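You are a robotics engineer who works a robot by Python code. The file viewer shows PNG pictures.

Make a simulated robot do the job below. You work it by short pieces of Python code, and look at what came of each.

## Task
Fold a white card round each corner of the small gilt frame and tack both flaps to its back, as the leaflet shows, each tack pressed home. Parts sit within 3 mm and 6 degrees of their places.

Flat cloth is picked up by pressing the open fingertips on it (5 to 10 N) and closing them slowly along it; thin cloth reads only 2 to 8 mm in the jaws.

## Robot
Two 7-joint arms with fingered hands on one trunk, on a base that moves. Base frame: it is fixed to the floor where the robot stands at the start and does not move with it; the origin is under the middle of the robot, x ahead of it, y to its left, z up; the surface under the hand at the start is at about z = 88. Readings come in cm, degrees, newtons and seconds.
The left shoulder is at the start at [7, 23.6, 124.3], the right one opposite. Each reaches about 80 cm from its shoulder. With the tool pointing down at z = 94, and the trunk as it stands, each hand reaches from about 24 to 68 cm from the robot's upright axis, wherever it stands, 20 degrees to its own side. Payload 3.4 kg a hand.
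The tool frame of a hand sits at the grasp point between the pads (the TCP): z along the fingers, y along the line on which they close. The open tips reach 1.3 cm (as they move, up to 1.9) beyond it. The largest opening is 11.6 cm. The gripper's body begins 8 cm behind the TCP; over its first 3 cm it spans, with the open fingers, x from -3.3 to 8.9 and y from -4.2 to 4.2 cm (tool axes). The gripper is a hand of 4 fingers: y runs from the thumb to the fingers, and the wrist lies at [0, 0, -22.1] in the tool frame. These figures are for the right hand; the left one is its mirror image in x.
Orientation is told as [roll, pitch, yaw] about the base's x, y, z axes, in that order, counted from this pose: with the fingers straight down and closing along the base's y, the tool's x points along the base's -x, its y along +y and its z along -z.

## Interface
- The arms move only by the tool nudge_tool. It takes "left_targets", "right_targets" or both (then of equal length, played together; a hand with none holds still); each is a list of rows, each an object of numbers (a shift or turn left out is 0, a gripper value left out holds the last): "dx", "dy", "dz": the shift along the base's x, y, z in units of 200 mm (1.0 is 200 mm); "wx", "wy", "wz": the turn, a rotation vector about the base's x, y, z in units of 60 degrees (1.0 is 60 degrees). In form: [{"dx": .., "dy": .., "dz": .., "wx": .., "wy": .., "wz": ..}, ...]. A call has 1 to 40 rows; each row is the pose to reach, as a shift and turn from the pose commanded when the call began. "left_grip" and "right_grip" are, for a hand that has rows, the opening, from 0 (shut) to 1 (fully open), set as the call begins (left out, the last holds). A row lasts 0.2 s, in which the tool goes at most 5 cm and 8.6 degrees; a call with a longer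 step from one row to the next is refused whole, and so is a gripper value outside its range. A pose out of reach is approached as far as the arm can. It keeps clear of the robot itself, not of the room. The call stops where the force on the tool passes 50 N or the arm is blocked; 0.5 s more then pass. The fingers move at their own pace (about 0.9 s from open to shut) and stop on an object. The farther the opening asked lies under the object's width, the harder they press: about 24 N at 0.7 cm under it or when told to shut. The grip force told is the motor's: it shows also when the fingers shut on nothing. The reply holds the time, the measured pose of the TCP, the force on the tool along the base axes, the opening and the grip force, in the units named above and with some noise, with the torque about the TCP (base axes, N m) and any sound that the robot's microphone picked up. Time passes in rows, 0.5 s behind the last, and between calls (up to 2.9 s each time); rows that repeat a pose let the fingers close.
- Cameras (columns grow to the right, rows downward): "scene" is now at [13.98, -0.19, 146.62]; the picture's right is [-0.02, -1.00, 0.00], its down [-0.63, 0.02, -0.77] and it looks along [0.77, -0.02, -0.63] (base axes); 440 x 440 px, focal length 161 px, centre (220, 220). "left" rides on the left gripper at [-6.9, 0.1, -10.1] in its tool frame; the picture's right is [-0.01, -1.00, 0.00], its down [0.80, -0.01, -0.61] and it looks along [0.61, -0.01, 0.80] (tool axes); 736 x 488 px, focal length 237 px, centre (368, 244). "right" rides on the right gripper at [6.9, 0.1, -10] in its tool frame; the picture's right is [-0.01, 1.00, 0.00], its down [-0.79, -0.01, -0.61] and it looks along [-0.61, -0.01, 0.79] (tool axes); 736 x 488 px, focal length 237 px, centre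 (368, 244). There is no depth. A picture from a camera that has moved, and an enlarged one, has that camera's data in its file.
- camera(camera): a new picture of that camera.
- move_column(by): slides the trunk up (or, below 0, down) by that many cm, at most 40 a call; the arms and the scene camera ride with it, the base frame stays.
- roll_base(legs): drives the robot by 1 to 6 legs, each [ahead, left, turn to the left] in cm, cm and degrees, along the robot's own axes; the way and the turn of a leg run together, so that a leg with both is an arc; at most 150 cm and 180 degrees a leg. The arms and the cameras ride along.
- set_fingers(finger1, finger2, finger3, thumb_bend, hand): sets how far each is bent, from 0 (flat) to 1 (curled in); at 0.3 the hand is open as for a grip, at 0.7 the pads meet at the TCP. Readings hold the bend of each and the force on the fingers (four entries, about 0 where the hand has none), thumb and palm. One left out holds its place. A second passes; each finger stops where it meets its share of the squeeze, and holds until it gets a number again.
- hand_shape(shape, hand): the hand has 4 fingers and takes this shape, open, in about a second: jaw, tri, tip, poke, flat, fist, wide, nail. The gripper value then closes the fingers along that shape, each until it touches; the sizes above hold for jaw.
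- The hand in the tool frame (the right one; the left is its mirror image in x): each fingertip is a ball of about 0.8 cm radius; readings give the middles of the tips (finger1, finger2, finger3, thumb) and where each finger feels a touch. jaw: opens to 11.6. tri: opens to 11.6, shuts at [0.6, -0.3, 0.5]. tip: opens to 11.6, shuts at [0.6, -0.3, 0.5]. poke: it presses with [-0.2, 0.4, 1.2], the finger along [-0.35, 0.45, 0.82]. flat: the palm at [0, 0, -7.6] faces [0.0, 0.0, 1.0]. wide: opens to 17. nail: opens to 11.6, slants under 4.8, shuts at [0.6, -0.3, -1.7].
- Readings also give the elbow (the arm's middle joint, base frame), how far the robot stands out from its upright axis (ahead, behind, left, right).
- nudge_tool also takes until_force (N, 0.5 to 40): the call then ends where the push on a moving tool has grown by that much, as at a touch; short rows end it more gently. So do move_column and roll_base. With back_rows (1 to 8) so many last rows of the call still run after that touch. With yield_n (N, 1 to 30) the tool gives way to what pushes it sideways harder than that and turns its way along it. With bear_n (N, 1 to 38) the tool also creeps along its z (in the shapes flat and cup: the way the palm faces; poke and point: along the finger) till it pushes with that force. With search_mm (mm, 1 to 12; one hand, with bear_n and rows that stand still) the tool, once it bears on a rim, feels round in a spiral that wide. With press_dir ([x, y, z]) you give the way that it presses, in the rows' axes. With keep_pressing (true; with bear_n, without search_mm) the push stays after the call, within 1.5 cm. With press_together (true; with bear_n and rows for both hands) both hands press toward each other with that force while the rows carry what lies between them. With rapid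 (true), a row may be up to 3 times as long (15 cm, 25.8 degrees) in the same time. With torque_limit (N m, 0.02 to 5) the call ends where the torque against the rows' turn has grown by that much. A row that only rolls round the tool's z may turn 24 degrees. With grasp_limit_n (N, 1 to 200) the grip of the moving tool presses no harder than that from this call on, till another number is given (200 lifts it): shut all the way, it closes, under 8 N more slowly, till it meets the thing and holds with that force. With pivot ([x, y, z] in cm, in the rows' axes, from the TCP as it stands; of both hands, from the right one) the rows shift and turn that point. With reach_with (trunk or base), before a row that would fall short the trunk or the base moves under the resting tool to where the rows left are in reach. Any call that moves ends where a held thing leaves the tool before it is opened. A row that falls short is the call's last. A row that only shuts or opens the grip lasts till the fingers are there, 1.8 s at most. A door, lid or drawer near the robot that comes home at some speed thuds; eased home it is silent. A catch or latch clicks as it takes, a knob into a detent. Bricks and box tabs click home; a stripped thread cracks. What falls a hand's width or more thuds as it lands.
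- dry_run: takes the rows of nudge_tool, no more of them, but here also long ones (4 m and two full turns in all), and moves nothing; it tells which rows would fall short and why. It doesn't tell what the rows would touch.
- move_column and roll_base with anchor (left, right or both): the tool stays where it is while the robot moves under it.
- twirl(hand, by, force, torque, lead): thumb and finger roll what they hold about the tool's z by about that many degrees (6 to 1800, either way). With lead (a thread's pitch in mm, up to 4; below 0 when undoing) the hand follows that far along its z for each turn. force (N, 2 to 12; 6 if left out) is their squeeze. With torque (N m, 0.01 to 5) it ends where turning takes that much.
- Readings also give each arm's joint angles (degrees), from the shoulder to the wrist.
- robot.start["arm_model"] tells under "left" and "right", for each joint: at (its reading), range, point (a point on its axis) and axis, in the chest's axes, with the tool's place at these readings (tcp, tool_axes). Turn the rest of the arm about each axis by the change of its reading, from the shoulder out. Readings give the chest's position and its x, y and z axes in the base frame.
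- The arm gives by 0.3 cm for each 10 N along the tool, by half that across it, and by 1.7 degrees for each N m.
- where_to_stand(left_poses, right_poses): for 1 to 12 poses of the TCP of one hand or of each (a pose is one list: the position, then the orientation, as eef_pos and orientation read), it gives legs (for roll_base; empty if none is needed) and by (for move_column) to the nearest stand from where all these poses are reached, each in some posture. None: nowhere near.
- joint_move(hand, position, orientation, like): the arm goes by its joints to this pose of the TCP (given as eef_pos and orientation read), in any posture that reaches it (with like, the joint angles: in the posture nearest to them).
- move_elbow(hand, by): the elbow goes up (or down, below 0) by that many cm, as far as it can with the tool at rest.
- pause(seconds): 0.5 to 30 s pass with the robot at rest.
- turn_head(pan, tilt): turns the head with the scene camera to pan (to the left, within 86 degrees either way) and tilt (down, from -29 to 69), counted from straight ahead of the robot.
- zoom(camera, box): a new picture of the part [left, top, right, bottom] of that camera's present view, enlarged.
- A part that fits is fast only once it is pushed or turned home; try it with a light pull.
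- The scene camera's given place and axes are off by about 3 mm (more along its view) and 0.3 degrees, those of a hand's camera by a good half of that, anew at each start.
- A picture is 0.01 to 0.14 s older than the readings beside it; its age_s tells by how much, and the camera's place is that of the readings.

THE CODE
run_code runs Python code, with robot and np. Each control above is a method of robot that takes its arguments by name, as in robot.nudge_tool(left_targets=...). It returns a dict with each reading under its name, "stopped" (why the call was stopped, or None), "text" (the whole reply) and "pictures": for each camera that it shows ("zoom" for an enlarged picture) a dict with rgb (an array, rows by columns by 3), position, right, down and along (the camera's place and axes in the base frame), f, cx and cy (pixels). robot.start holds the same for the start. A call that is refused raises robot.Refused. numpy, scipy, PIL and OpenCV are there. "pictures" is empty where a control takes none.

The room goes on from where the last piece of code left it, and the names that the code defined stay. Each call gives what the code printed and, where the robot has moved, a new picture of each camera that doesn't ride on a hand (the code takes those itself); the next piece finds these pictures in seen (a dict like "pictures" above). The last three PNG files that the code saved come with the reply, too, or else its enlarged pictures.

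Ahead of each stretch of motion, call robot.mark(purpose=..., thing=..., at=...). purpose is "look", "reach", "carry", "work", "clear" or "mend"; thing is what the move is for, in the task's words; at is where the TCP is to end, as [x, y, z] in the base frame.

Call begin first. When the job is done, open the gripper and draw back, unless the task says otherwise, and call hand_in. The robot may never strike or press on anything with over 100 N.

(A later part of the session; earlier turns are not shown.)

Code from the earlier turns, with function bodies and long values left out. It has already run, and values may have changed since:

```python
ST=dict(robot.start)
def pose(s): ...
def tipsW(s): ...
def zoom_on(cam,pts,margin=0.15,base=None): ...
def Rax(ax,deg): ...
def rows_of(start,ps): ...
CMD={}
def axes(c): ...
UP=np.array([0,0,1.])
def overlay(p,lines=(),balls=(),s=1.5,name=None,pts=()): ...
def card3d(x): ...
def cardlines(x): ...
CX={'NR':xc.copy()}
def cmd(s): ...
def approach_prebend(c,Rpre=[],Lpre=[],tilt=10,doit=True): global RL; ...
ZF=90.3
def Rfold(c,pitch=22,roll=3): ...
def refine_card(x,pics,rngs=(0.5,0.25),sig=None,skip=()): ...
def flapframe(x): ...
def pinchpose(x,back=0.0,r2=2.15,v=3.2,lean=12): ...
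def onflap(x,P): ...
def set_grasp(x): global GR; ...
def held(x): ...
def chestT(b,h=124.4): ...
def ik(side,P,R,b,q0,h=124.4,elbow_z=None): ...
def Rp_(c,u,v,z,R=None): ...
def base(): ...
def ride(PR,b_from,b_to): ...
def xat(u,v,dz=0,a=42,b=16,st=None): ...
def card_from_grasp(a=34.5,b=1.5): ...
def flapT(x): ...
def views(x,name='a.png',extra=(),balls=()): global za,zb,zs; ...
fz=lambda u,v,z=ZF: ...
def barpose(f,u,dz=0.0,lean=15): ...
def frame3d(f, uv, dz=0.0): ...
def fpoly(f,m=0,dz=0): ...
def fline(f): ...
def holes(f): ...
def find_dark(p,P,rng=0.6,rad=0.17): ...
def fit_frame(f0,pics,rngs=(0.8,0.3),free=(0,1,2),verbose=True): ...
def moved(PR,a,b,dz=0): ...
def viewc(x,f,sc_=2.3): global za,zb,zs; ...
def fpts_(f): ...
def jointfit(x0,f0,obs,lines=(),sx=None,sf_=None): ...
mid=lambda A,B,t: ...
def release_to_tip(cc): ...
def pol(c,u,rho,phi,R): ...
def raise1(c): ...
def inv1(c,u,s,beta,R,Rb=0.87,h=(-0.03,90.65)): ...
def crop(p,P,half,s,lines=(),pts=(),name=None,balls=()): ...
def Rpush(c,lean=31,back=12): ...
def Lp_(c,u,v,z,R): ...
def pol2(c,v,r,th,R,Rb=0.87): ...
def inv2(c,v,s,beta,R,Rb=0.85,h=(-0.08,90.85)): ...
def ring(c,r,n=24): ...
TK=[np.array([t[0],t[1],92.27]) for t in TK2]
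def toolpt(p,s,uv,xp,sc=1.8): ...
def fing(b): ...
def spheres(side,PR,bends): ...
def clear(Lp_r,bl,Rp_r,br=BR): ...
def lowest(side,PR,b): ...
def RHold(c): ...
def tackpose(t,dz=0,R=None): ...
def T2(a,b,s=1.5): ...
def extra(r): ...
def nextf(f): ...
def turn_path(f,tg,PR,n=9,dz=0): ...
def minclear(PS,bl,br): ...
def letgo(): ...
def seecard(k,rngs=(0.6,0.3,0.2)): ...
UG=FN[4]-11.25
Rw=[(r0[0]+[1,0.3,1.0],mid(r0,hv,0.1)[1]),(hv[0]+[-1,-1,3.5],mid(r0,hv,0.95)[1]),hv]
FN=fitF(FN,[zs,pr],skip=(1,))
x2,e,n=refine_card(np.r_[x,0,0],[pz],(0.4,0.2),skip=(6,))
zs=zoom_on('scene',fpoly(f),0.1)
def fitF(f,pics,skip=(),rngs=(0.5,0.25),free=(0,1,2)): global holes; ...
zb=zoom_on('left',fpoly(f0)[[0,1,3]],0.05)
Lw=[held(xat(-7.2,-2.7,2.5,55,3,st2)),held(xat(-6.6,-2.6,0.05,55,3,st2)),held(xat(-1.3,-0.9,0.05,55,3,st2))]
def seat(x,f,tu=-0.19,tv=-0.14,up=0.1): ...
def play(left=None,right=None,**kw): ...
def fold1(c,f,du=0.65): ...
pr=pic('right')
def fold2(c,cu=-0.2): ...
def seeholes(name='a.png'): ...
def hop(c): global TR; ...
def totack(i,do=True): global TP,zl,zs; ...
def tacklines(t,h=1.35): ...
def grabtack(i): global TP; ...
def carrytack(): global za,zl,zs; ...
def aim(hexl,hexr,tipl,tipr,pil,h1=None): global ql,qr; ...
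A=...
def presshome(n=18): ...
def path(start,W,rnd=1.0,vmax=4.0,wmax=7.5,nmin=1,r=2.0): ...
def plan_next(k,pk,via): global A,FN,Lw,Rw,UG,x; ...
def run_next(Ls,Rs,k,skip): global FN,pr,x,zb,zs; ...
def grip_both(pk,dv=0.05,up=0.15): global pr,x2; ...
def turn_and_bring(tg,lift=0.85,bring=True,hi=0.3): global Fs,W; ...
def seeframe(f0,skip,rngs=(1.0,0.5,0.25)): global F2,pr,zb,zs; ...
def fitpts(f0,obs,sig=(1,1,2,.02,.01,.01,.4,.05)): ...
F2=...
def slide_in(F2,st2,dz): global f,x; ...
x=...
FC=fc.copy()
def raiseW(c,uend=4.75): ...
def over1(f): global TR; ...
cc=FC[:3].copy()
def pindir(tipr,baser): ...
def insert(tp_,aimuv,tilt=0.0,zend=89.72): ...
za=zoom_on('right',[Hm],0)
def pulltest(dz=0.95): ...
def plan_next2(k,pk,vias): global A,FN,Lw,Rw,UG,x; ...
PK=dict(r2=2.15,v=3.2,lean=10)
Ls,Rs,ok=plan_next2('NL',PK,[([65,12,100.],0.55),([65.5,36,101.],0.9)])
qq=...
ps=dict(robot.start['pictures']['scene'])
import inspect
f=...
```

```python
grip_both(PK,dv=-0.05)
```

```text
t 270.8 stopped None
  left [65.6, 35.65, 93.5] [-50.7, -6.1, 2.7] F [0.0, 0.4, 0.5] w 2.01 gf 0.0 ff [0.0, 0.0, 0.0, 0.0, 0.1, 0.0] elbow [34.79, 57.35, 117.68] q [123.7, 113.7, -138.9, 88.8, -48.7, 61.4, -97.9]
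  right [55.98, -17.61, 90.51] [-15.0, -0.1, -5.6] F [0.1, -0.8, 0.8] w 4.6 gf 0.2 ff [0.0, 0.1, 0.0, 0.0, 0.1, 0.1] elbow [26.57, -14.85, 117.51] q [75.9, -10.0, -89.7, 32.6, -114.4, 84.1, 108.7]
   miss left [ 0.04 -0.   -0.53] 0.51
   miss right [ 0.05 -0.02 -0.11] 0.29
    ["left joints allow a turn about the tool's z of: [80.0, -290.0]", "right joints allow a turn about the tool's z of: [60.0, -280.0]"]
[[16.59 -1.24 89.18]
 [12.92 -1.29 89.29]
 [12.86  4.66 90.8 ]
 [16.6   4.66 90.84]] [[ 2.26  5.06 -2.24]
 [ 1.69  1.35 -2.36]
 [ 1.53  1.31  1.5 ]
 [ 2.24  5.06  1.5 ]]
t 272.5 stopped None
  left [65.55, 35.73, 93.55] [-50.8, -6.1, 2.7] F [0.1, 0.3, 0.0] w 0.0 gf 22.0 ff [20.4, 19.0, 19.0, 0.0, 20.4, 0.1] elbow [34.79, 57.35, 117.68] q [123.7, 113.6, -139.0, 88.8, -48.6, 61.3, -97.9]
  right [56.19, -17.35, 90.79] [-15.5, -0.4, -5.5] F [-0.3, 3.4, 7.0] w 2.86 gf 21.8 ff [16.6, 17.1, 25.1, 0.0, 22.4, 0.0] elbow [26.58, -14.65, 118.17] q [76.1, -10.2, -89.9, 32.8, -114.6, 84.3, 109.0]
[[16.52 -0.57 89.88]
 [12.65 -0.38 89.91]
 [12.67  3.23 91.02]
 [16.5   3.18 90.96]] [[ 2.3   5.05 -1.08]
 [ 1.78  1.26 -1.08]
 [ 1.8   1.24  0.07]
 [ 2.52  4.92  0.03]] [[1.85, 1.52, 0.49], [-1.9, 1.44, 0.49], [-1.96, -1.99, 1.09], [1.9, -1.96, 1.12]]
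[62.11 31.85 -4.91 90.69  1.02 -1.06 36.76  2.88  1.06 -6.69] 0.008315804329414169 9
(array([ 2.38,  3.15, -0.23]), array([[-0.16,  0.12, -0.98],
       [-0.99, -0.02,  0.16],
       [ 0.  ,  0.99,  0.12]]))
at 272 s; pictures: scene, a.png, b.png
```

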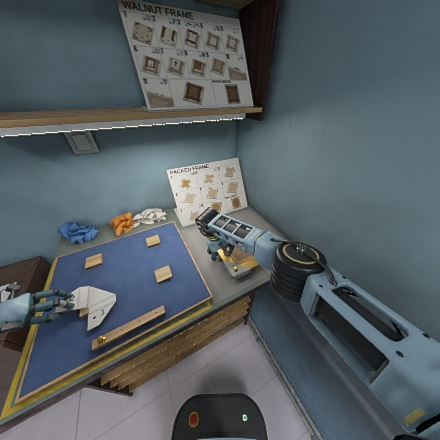

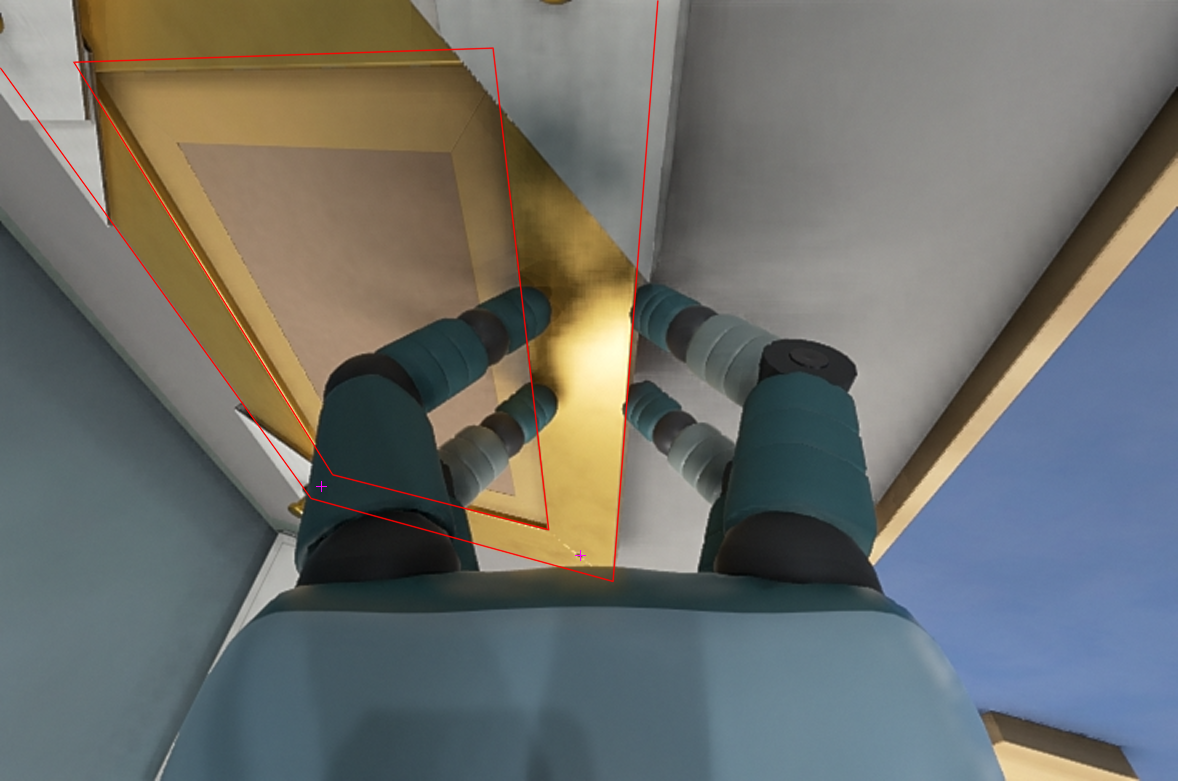

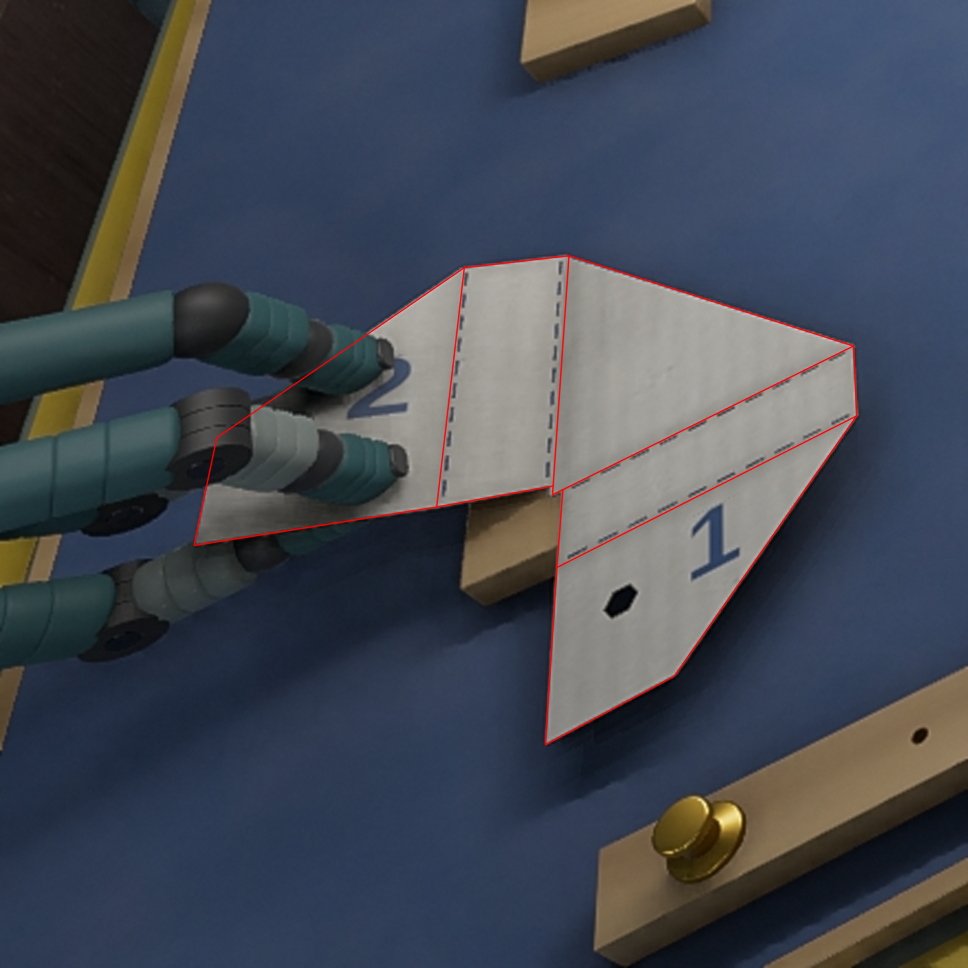

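```python
print(ST['right_fingertips'],ST['right_bend'],ST['right_torque'])
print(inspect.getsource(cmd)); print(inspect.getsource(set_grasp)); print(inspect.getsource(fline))
tw=tipsW('right'); z1=zoom_on('right',tw,0.6); z2=zoom_on('left',tw,0.3); z3=zoom_on('scene',tw,0.3)
overlay(z1,s=1.5,name='a.png'); overlay(z2,s=1.5,name='b.png'); overlay(z3,s=2,name='c.png')
print(cmd('left')[0],pose('left')[0],cmd('right')[0],pose('right')[0])
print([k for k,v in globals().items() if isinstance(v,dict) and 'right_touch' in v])
```

```text
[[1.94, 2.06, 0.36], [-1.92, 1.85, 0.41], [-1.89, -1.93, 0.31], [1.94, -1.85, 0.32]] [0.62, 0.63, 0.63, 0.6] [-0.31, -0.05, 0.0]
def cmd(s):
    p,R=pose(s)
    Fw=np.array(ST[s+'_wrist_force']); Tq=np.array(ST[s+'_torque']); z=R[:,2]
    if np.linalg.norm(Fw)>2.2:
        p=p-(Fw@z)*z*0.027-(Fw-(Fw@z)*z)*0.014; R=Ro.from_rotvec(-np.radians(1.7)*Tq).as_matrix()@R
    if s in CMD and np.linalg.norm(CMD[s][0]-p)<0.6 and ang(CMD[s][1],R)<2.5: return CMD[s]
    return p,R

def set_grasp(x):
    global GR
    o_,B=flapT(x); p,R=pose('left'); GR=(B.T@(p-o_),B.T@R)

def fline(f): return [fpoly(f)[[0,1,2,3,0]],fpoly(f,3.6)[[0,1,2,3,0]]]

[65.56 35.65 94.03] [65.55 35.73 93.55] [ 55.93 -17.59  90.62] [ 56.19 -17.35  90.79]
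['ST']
at 272 s; pictures: a.png, b.png, c.png
```

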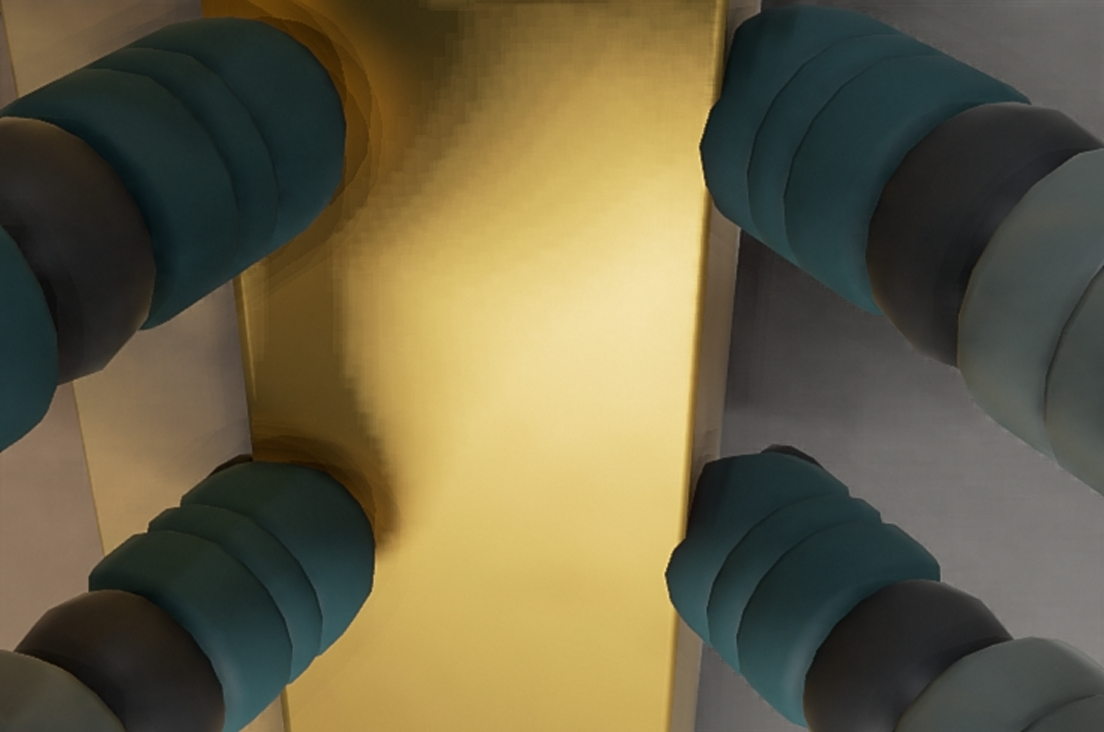

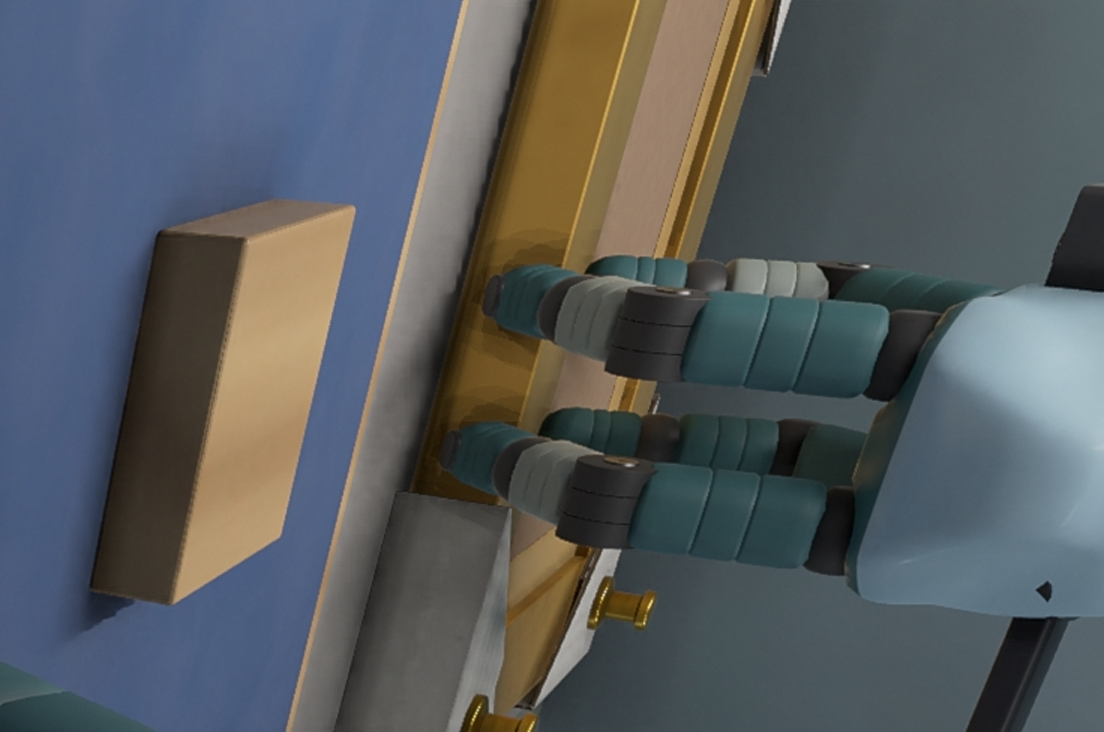

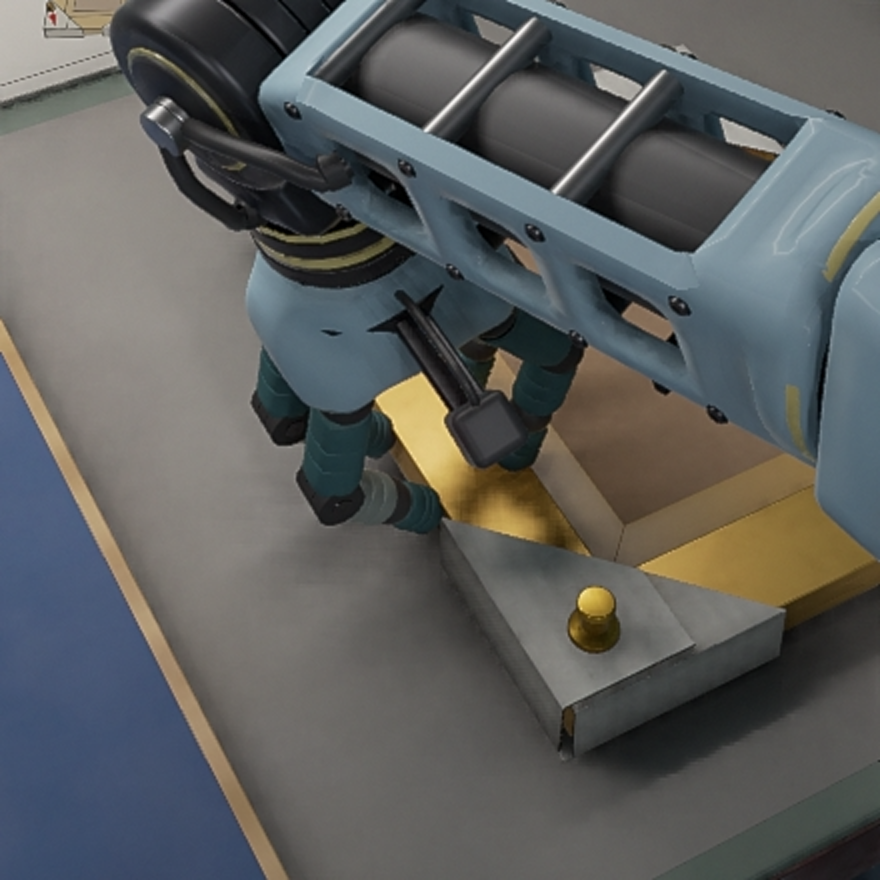

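```python
CMD.pop('left',None)
tg=(44.0,-15.2,-4.4)
eu,ev=axes(FN); r0=cmd('right'); l0=cmd('left'); lift=0.95
LIFT=(r0[0]+UP*lift,Rax(eu,-np.degrees(0.7/FN[5]))@r0[1])
W,Fs=turn_path(FN,tg,LIFT,n=12)
Rs=[mid(r0,LIFT,0.45),LIFT]+path(LIFT,W,0.3,2.0,5.5,1,2.5)
SB=held(xat(-8.5,-2.8,7.5,55,3)); print(SB[0],len(Rs),FN)
for via in ([ (64.5,22,0.15) ],[ (62,20,0.25) ],[ (58,15,0.35) ]):
    Lw=[(l0[0]+UP*3.5,l0[1])]+[(np.r_[a,b,SB[0][2]+0.3],mid(l0,SB,t)[1]) for a,b,t in via]+[SB]
    Ls=path(l0,Lw,0.8,3.5,5,len(Rs),3.0)
    d=robot.dry_run(left_targets=rows_of(l0,Ls),right_targets=rows_of(r0,Rs+[Rs[-1]]*(len(Ls)-len(Rs)))); print(via,len(Ls),d['text'].split('\n')[0])
```

```text
[ 46.53  -4.11 100.04] 21 [ 70.82 -17.54 -95.88  90.29  26.05  21.05   0.     0.  ]
[(64.5, 22, 0.15)] 21 every row is in reach
[(62, 20, 0.25)] 21 every row is in reach
[(58, 15, 0.35)] 21 every row is in reach
at 272 s; pictures: scene
```

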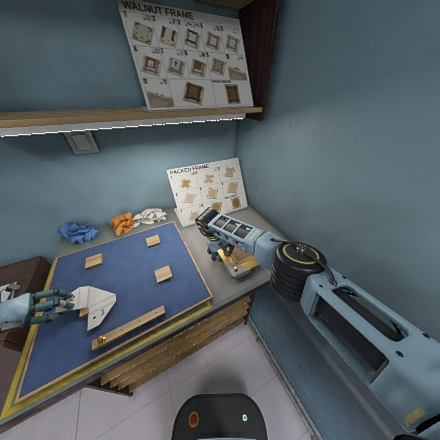

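```python
tg=(44.2,-15.1,-4.4)
W,Fs=turn_path(FN,tg,LIFT,n=12)
Rs=[mid(r0,LIFT,0.45),LIFT]+path(LIFT,W,0.3,2.0,5.5,1,2.5)
Lw=[(l0[0]+UP*3.5,l0[1]),(np.r_[60,17,SB[0][2]+0.3],mid(l0,SB,0.3)[1]),SB]
Ls=path(l0,Lw,0.8,3.5,5,len(Rs),3.0)
Pc=np.array(list(card3d(x2).values())); Pt=(Pc-pose('left')[0])@pose('left')[1]; cl=[]
for a,b in zip(Ls,Rs):
    P=a[0]+Pt@a[1].T; S,ra,_=spheres('right',b,[.6]*4); cl.append((round(float((np.linalg.norm(P[:,None]-S[None],axis=2)-ra).min()),1),round(float(P[:,2].min()),1)))
print(len(Rs),len(Ls),minclear({'left':Ls,'right':Rs},[.71]*4,[.6]*4),cl)
d=robot.dry_run(left_targets=rows_of(l0,Ls),right_targets=rows_of(r0,Rs)); print(d['text'].split('\n')[0])
if 'every row' in d['text']:
    robot.mark(purpose='carry',thing='small gilt frame and white card',at=list(map(float,W[-1][0])))
    r=play(Ls[:2],Rs[:2]); print(r['right_torque'],r.get('right_touch'),r['right_fingertips'])
    tw=tipsW('right'); z1=zoom_on('right',tw,0.6); z2=zoom_on('left',tw,0.3)
    overlay(z1,s=1.5,name='a.png'); overlay(z2,s=1.5,name='b.png')
```

```text
21 21 (np.float64(18.57), 'f3p', 'wrist') [(35.0, 91.3), (35.0, 92.8), (33.9, 94.2), (31.7, 94.6), (29.5, 95.0), (27.5, 95.4), (25.6, 95.7), (23.9, 96.1), (22.3, 96.5), (20.8, 96.8), (19.6, 96.5), (18.5, 96.1), (17.4, 95.7), (16.5, 95.3), (15.5, 94.9), (14.7, 94.5), (13.9, 94.1), (13.2, 93.7), (12.7, 93.4), (12.5, 93.2), (12.4, 93.1)]
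every row is in reach
t 273.6 stopped None
  left [65.81, 35.72, 95.81] [-50.7, -6.1, 2.7] F [0.7, 0.7, 1.4] w 0.0 gf 21.6 ff [20.3, 19.5, 19.2, 0.0, 20.6, 0.0] elbow [34.0, 57.95, 117.49] q [121.4, 114.6, -132.7, 91.4, -50.6, 63.8, -93.8]
  right [56.16, -17.62, 91.28] [-13.7, -0.3, -5.5] F [0.7, 0.9, -1.4] w 2.79 gf 21.6 ff [16.5, 16.8, 25.2, 0.0, 22.0, 0.0] elbow [26.17, -15.83, 118.09] q [76.8, -7.7, -88.7, 36.3, -113.4, 85.3, 109.3]
[]
[-0.27, -0.02, 0.01] [[1.9, 1.52, 0.52], [-1.91, 1.38, 0.51], [-1.92, -1.92, 1.11], [1.89, -1.96, 1.15]] [[1.86, 1.95, 0.44], [-1.92, 1.85, 0.41], [-1.89, -1.93, 0.31], [1.94, -1.85, 0.32]]
at 274 s; pictures: scene, a.png, b.png
```

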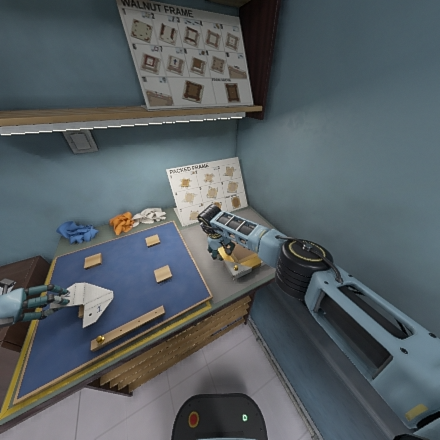

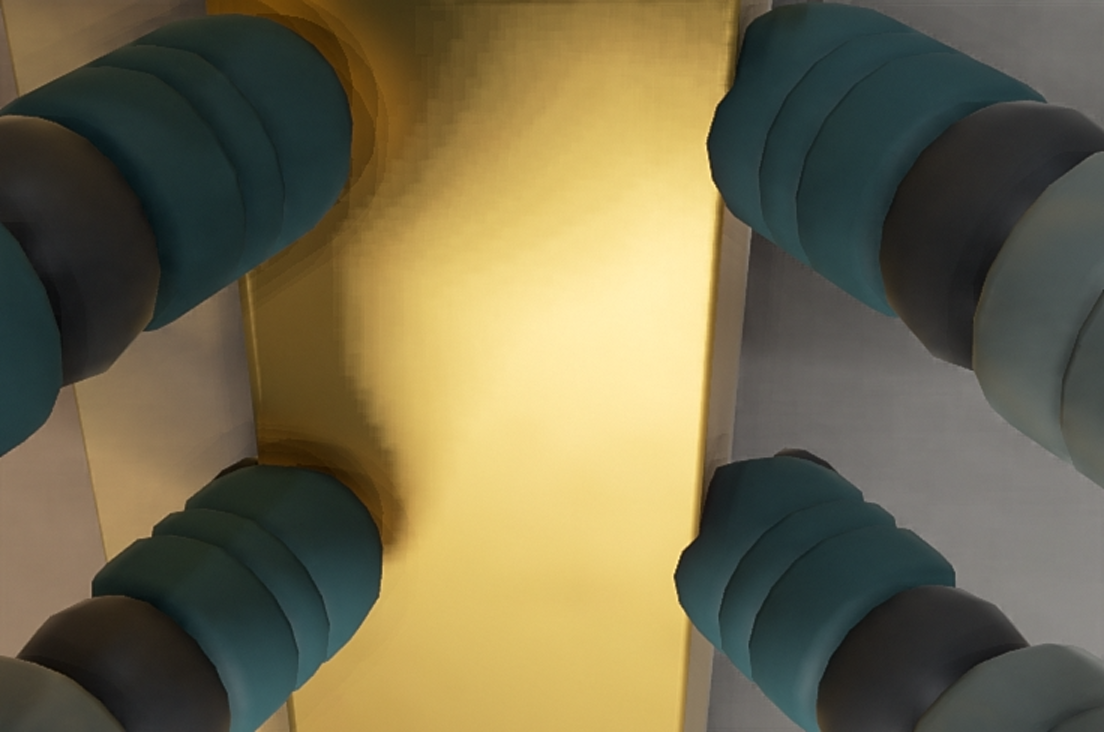

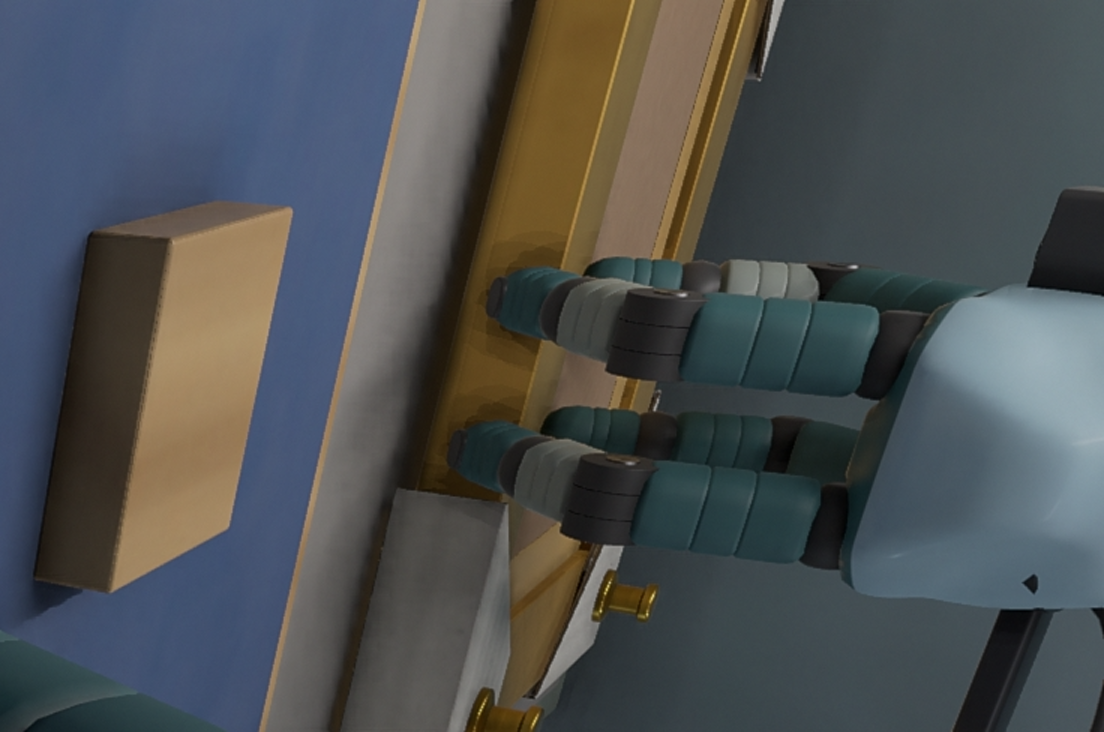

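```python
Rs2=[(p+UP*0.15,R) for p,R in Rs[2:]]
r=play(Ls[2:],Rs2); print(r['right_torque'],r.get('right_touch'),r['right_fingertips'])
f0=np.r_[45.1,-15.0,-6.2,ZF,FN[4:6],0.7,0]
seeframe(f0,(1,2,3))
```

```text
t 278.2 stopped None
  left [46.54, -4.39, 100.02] [-25.7, -7.9, -0.9] F [0.4, -1.0, -0.3] w 0.0 gf 22.4 ff [20.2, 20.7, 20.6, 0.0, 20.3, 0.1] elbow [53.09, 33.17, 128.92] q [104.8, 39.2, -112.4, 124.2, -108.9, 53.6, 31.9]
  right [44.58, -30.18, 91.49] [-13.1, -0.3, 85.5] F [-0.1, -1.4, -2.0] w 2.77 gf 22.6 ff [17.7, 15.5, 23.7, 0.1, 19.5, 0.0] elbow [9.72, -33.17, 119.1] q [77.0, 43.9, -90.8, 87.7, -103.1, 67.0, 18.0]
[]
[0.13, -0.19, -0.4] [[1.88, 1.49, 0.48], [-1.8, 1.31, 0.49], [-2.2, -2.1, 1.25], [1.72, -2.02, 1.18]] [[1.86, 1.95, 0.44], [-1.87, 1.83, 0.43], [-1.94, -1.95, 0.35], [1.94, -1.85, 0.32]]
frame [ 45.12 -15.19  -6.99  90.3   26.05  21.05   0.7    0.  ] edges 7 holes [('scene', 0), ('left', 0)] res 0.24
frame [ 45.11 -15.2   -6.93  90.3   26.05  21.05   0.7    0.  ] edges 10 holes [('scene', 0), ('left', 0), ('right', 0)] res 0.22
[0.09 0.07 0.  ]
at 278 s; pictures: scene, a.png, b.png, c.png
```

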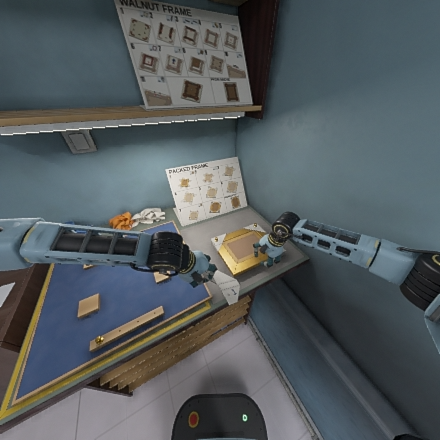

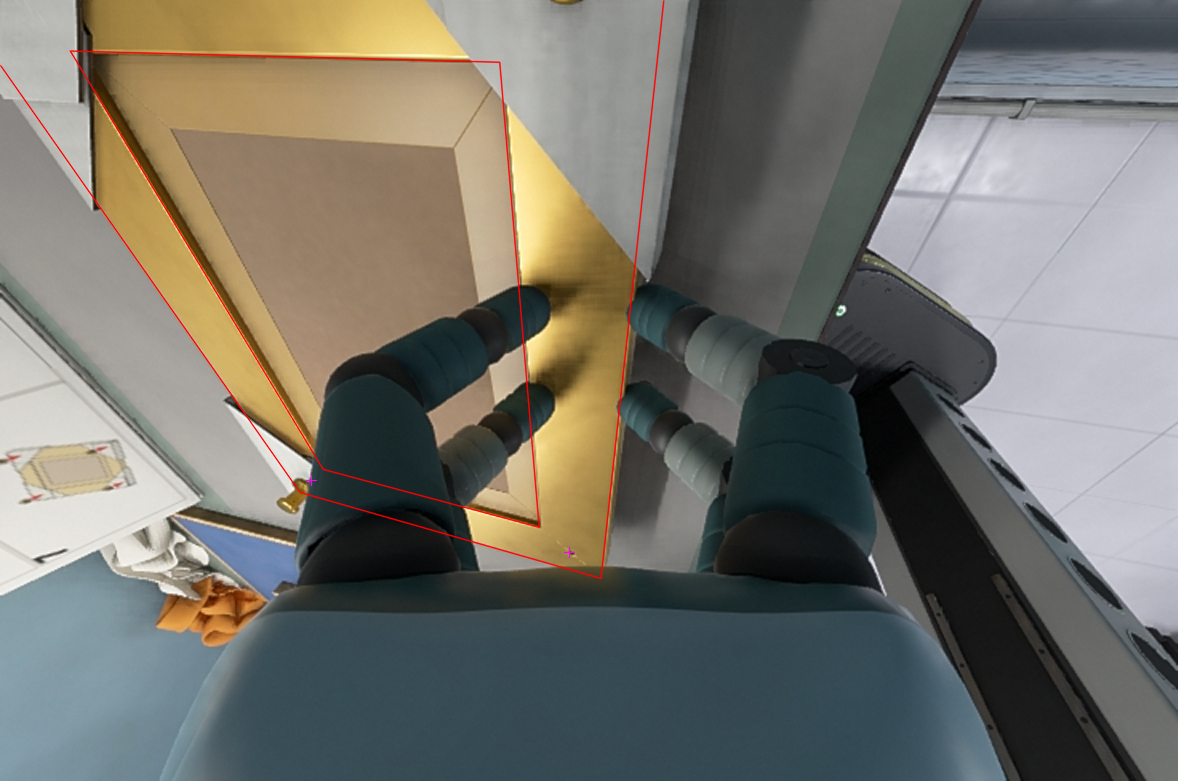

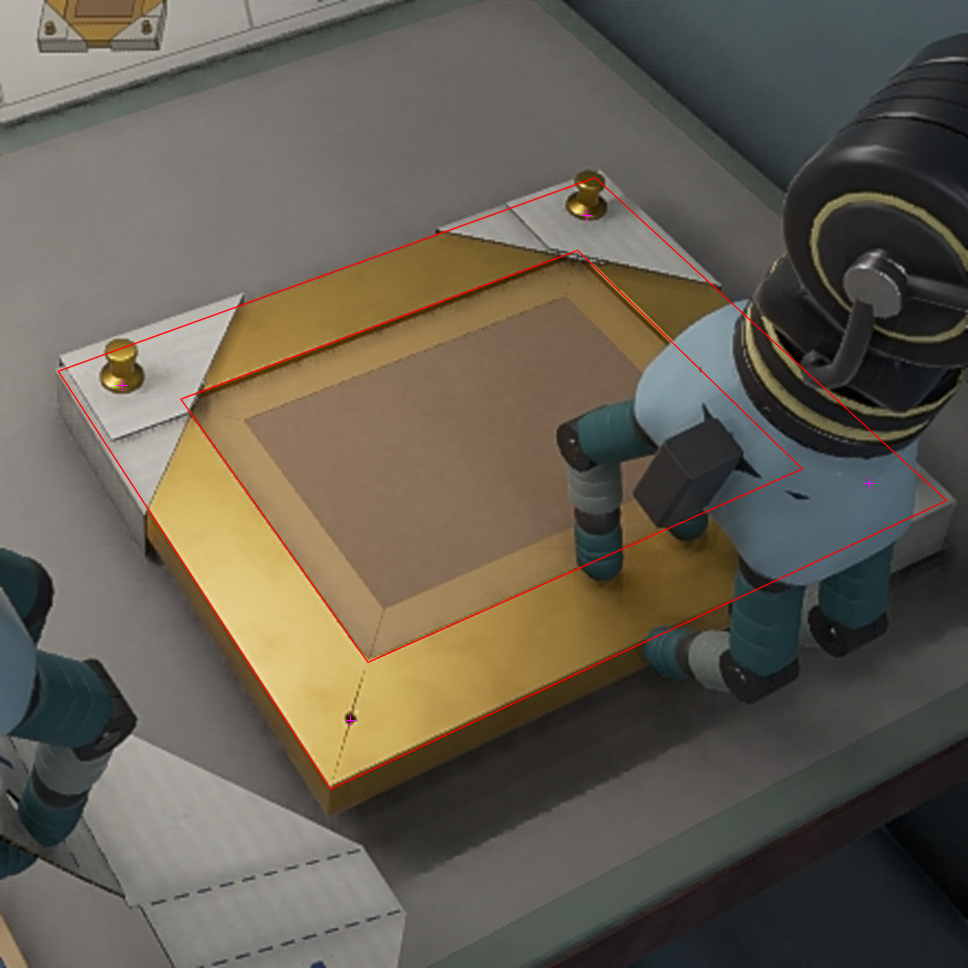

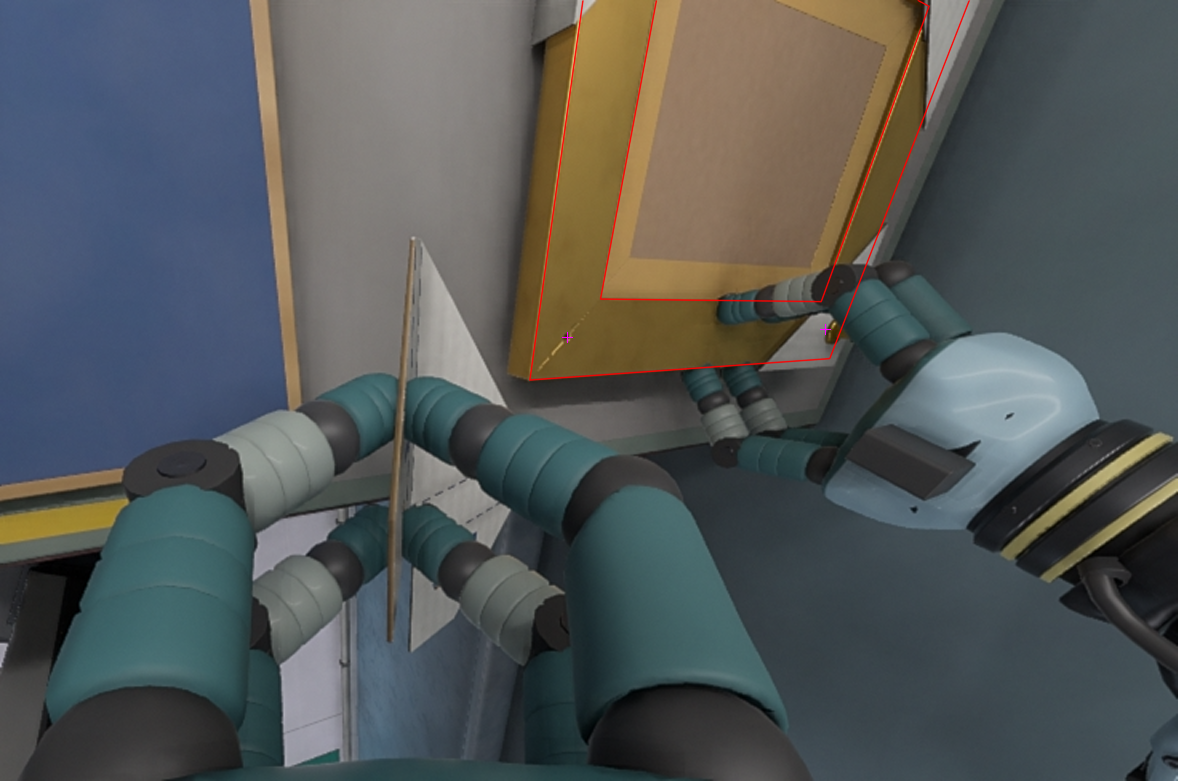

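```python
F2=fitpts(F2,[(zs,2.2,[((0,0),(332,785)),((1.9,1.9),(350,719)),((3.6,3.6),(368,660))]),(zb,1.6,[((0,0),(533,379)),((3.6,3.6),(602,298)),((1.9,1.9),(567,337))]),(pr,1.6,[((3.6,3.6),(539,524)),((1.9,1.9),(570,552))])],sig=(1,1,.3,.02,.01,.01,.4,.05))
st2=np.array([44.95,-15.1,-6.5])
slide_in(F2,st2,max(0.05,0.8-F2[6]))
```

```text
[ 45.13 -15.29  -6.86  90.3   26.05  21.05   0.71  -0.  ] 1.8 [0.19 0.1  0.  ]
(np.float64(12.33), 'f3p', 'palm')
t 282.0 stopped None
  left [47.76, -11.53, 92.8] [-25.6, -7.9, -1.4] F [0.4, 0.0, 0.0] w 0.0 gf 22.5 ff [19.9, 21.1, 21.5, 0.1, 19.6, 0.0] elbow [52.32, 25.19, 124.97] q [93.8, 23.2, -114.7, 102.9, -113.7, 46.5, 30.9]
  right [44.62, -29.85, 91.64] [-12.7, -0.4, 85.9] F [-0.9, -1.2, -1.9] w 2.79 gf 21.3 ff [18.4, 16.5, 23.3, 0.1, 20.2, 0.0] elbow [9.87, -33.23, 119.37] q [76.9, 43.3, -91.0, 87.6, -103.0, 67.4, 18.0]
[]
at 282 s; pictures: scene, a.png, b.png, c.png
```

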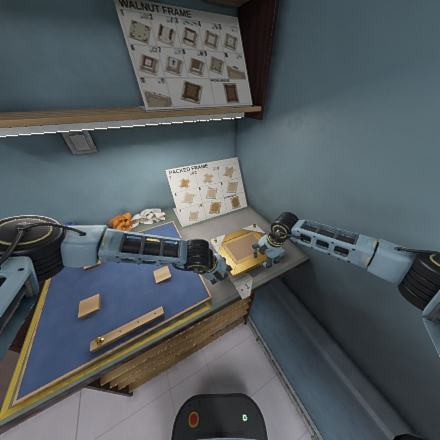

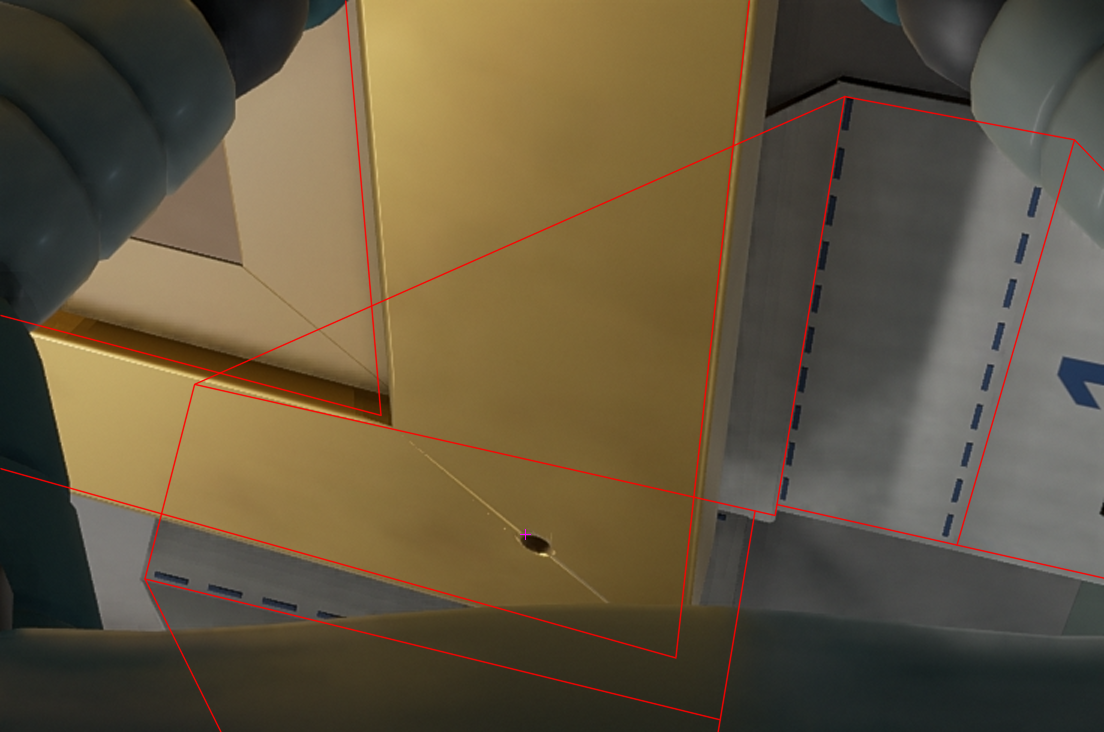

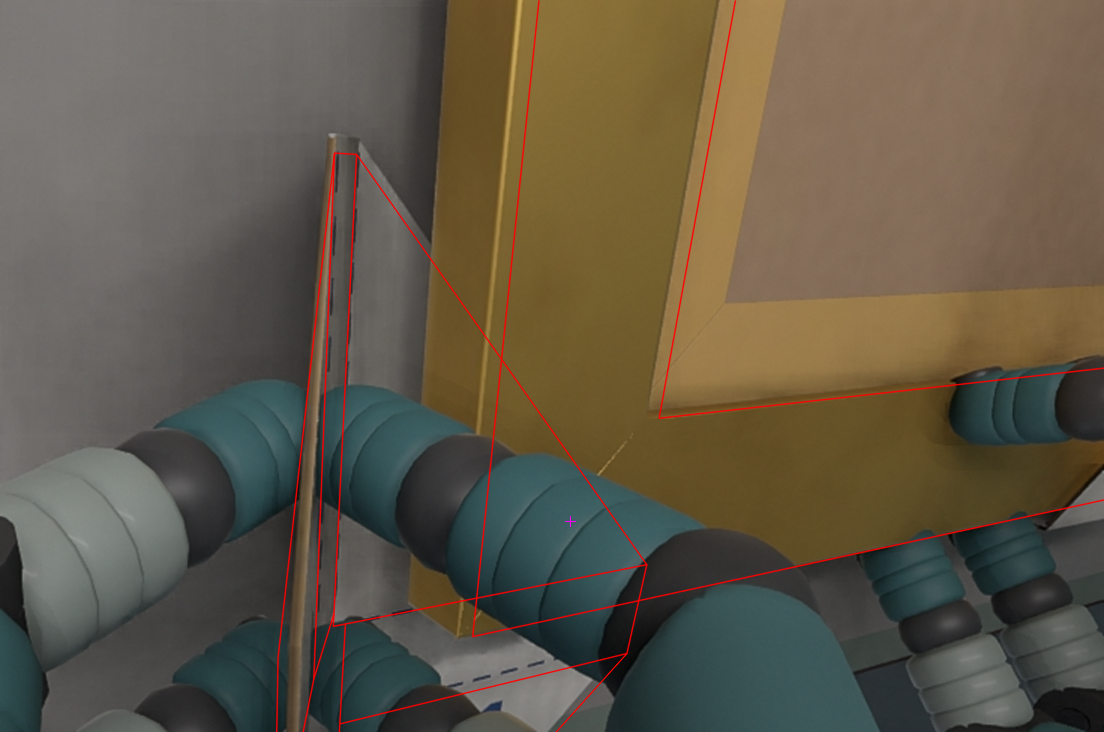

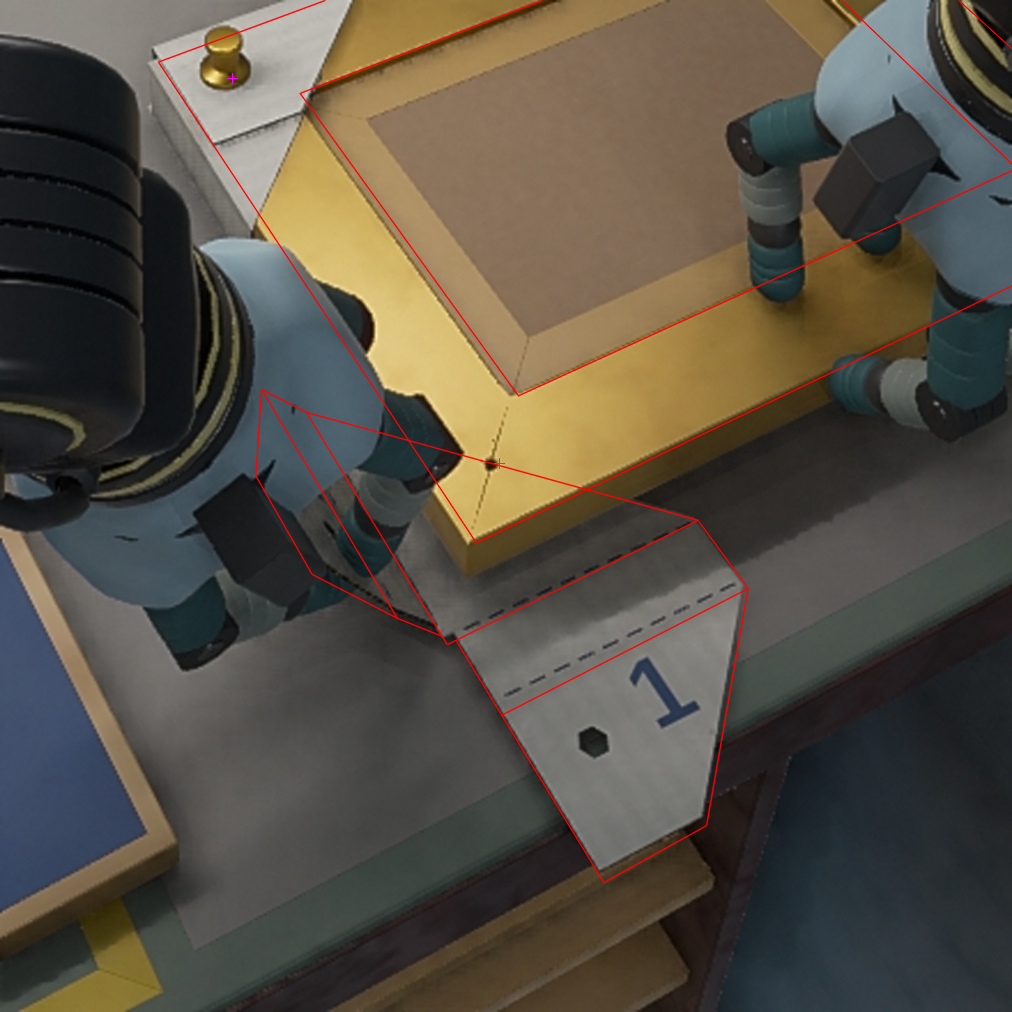

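```python
x,f=jointfit(x,f,[(za,1.5,dict(fh=(535,544),fi=(391,426),O=(772,520),U=(841,81),V=(142,579))),
 (zs,2.3,dict(fh=(490,464),fi=(512,394),fc=(470,542),O=(446,639),U=(698,519),wo1=(745,582),to1=(702,817),ti1=(599,870),h1=(593,742))),
 (zb,1.5,dict(fi=(649,410),fc=(459,636),wo2=(333,135),V=(357,139)))],sf_=[1,1,1.5,.03,.01,.01,.3,.05])
LL=cardlines(x)+fline(f)
overlay(za,LL,s=1.5,name='a.png',pts=holes(f)); overlay(zb,LL,s=1.5,name='b.png',pts=holes(f)); _=overlay(zs,LL,s=2.3,name='c.png',pts=holes(f))
```

```text
card [ 44.37 -13.75  -6.81  88.28   0.63   0.33  54.37   3.  ] 
frame [ 45.01 -14.94  -6.39  90.3   26.05  21.05   0.77  -0.  ] 
card in frame [-1.11 -0.77] yaw -0.42 worst 55.6 [ 0.13  0.06 -0.08 -0.04  0.01 -0.01 -0.05 -0.08  0.  ]
at 282 s; pictures: a.png, b.png, c.png
```

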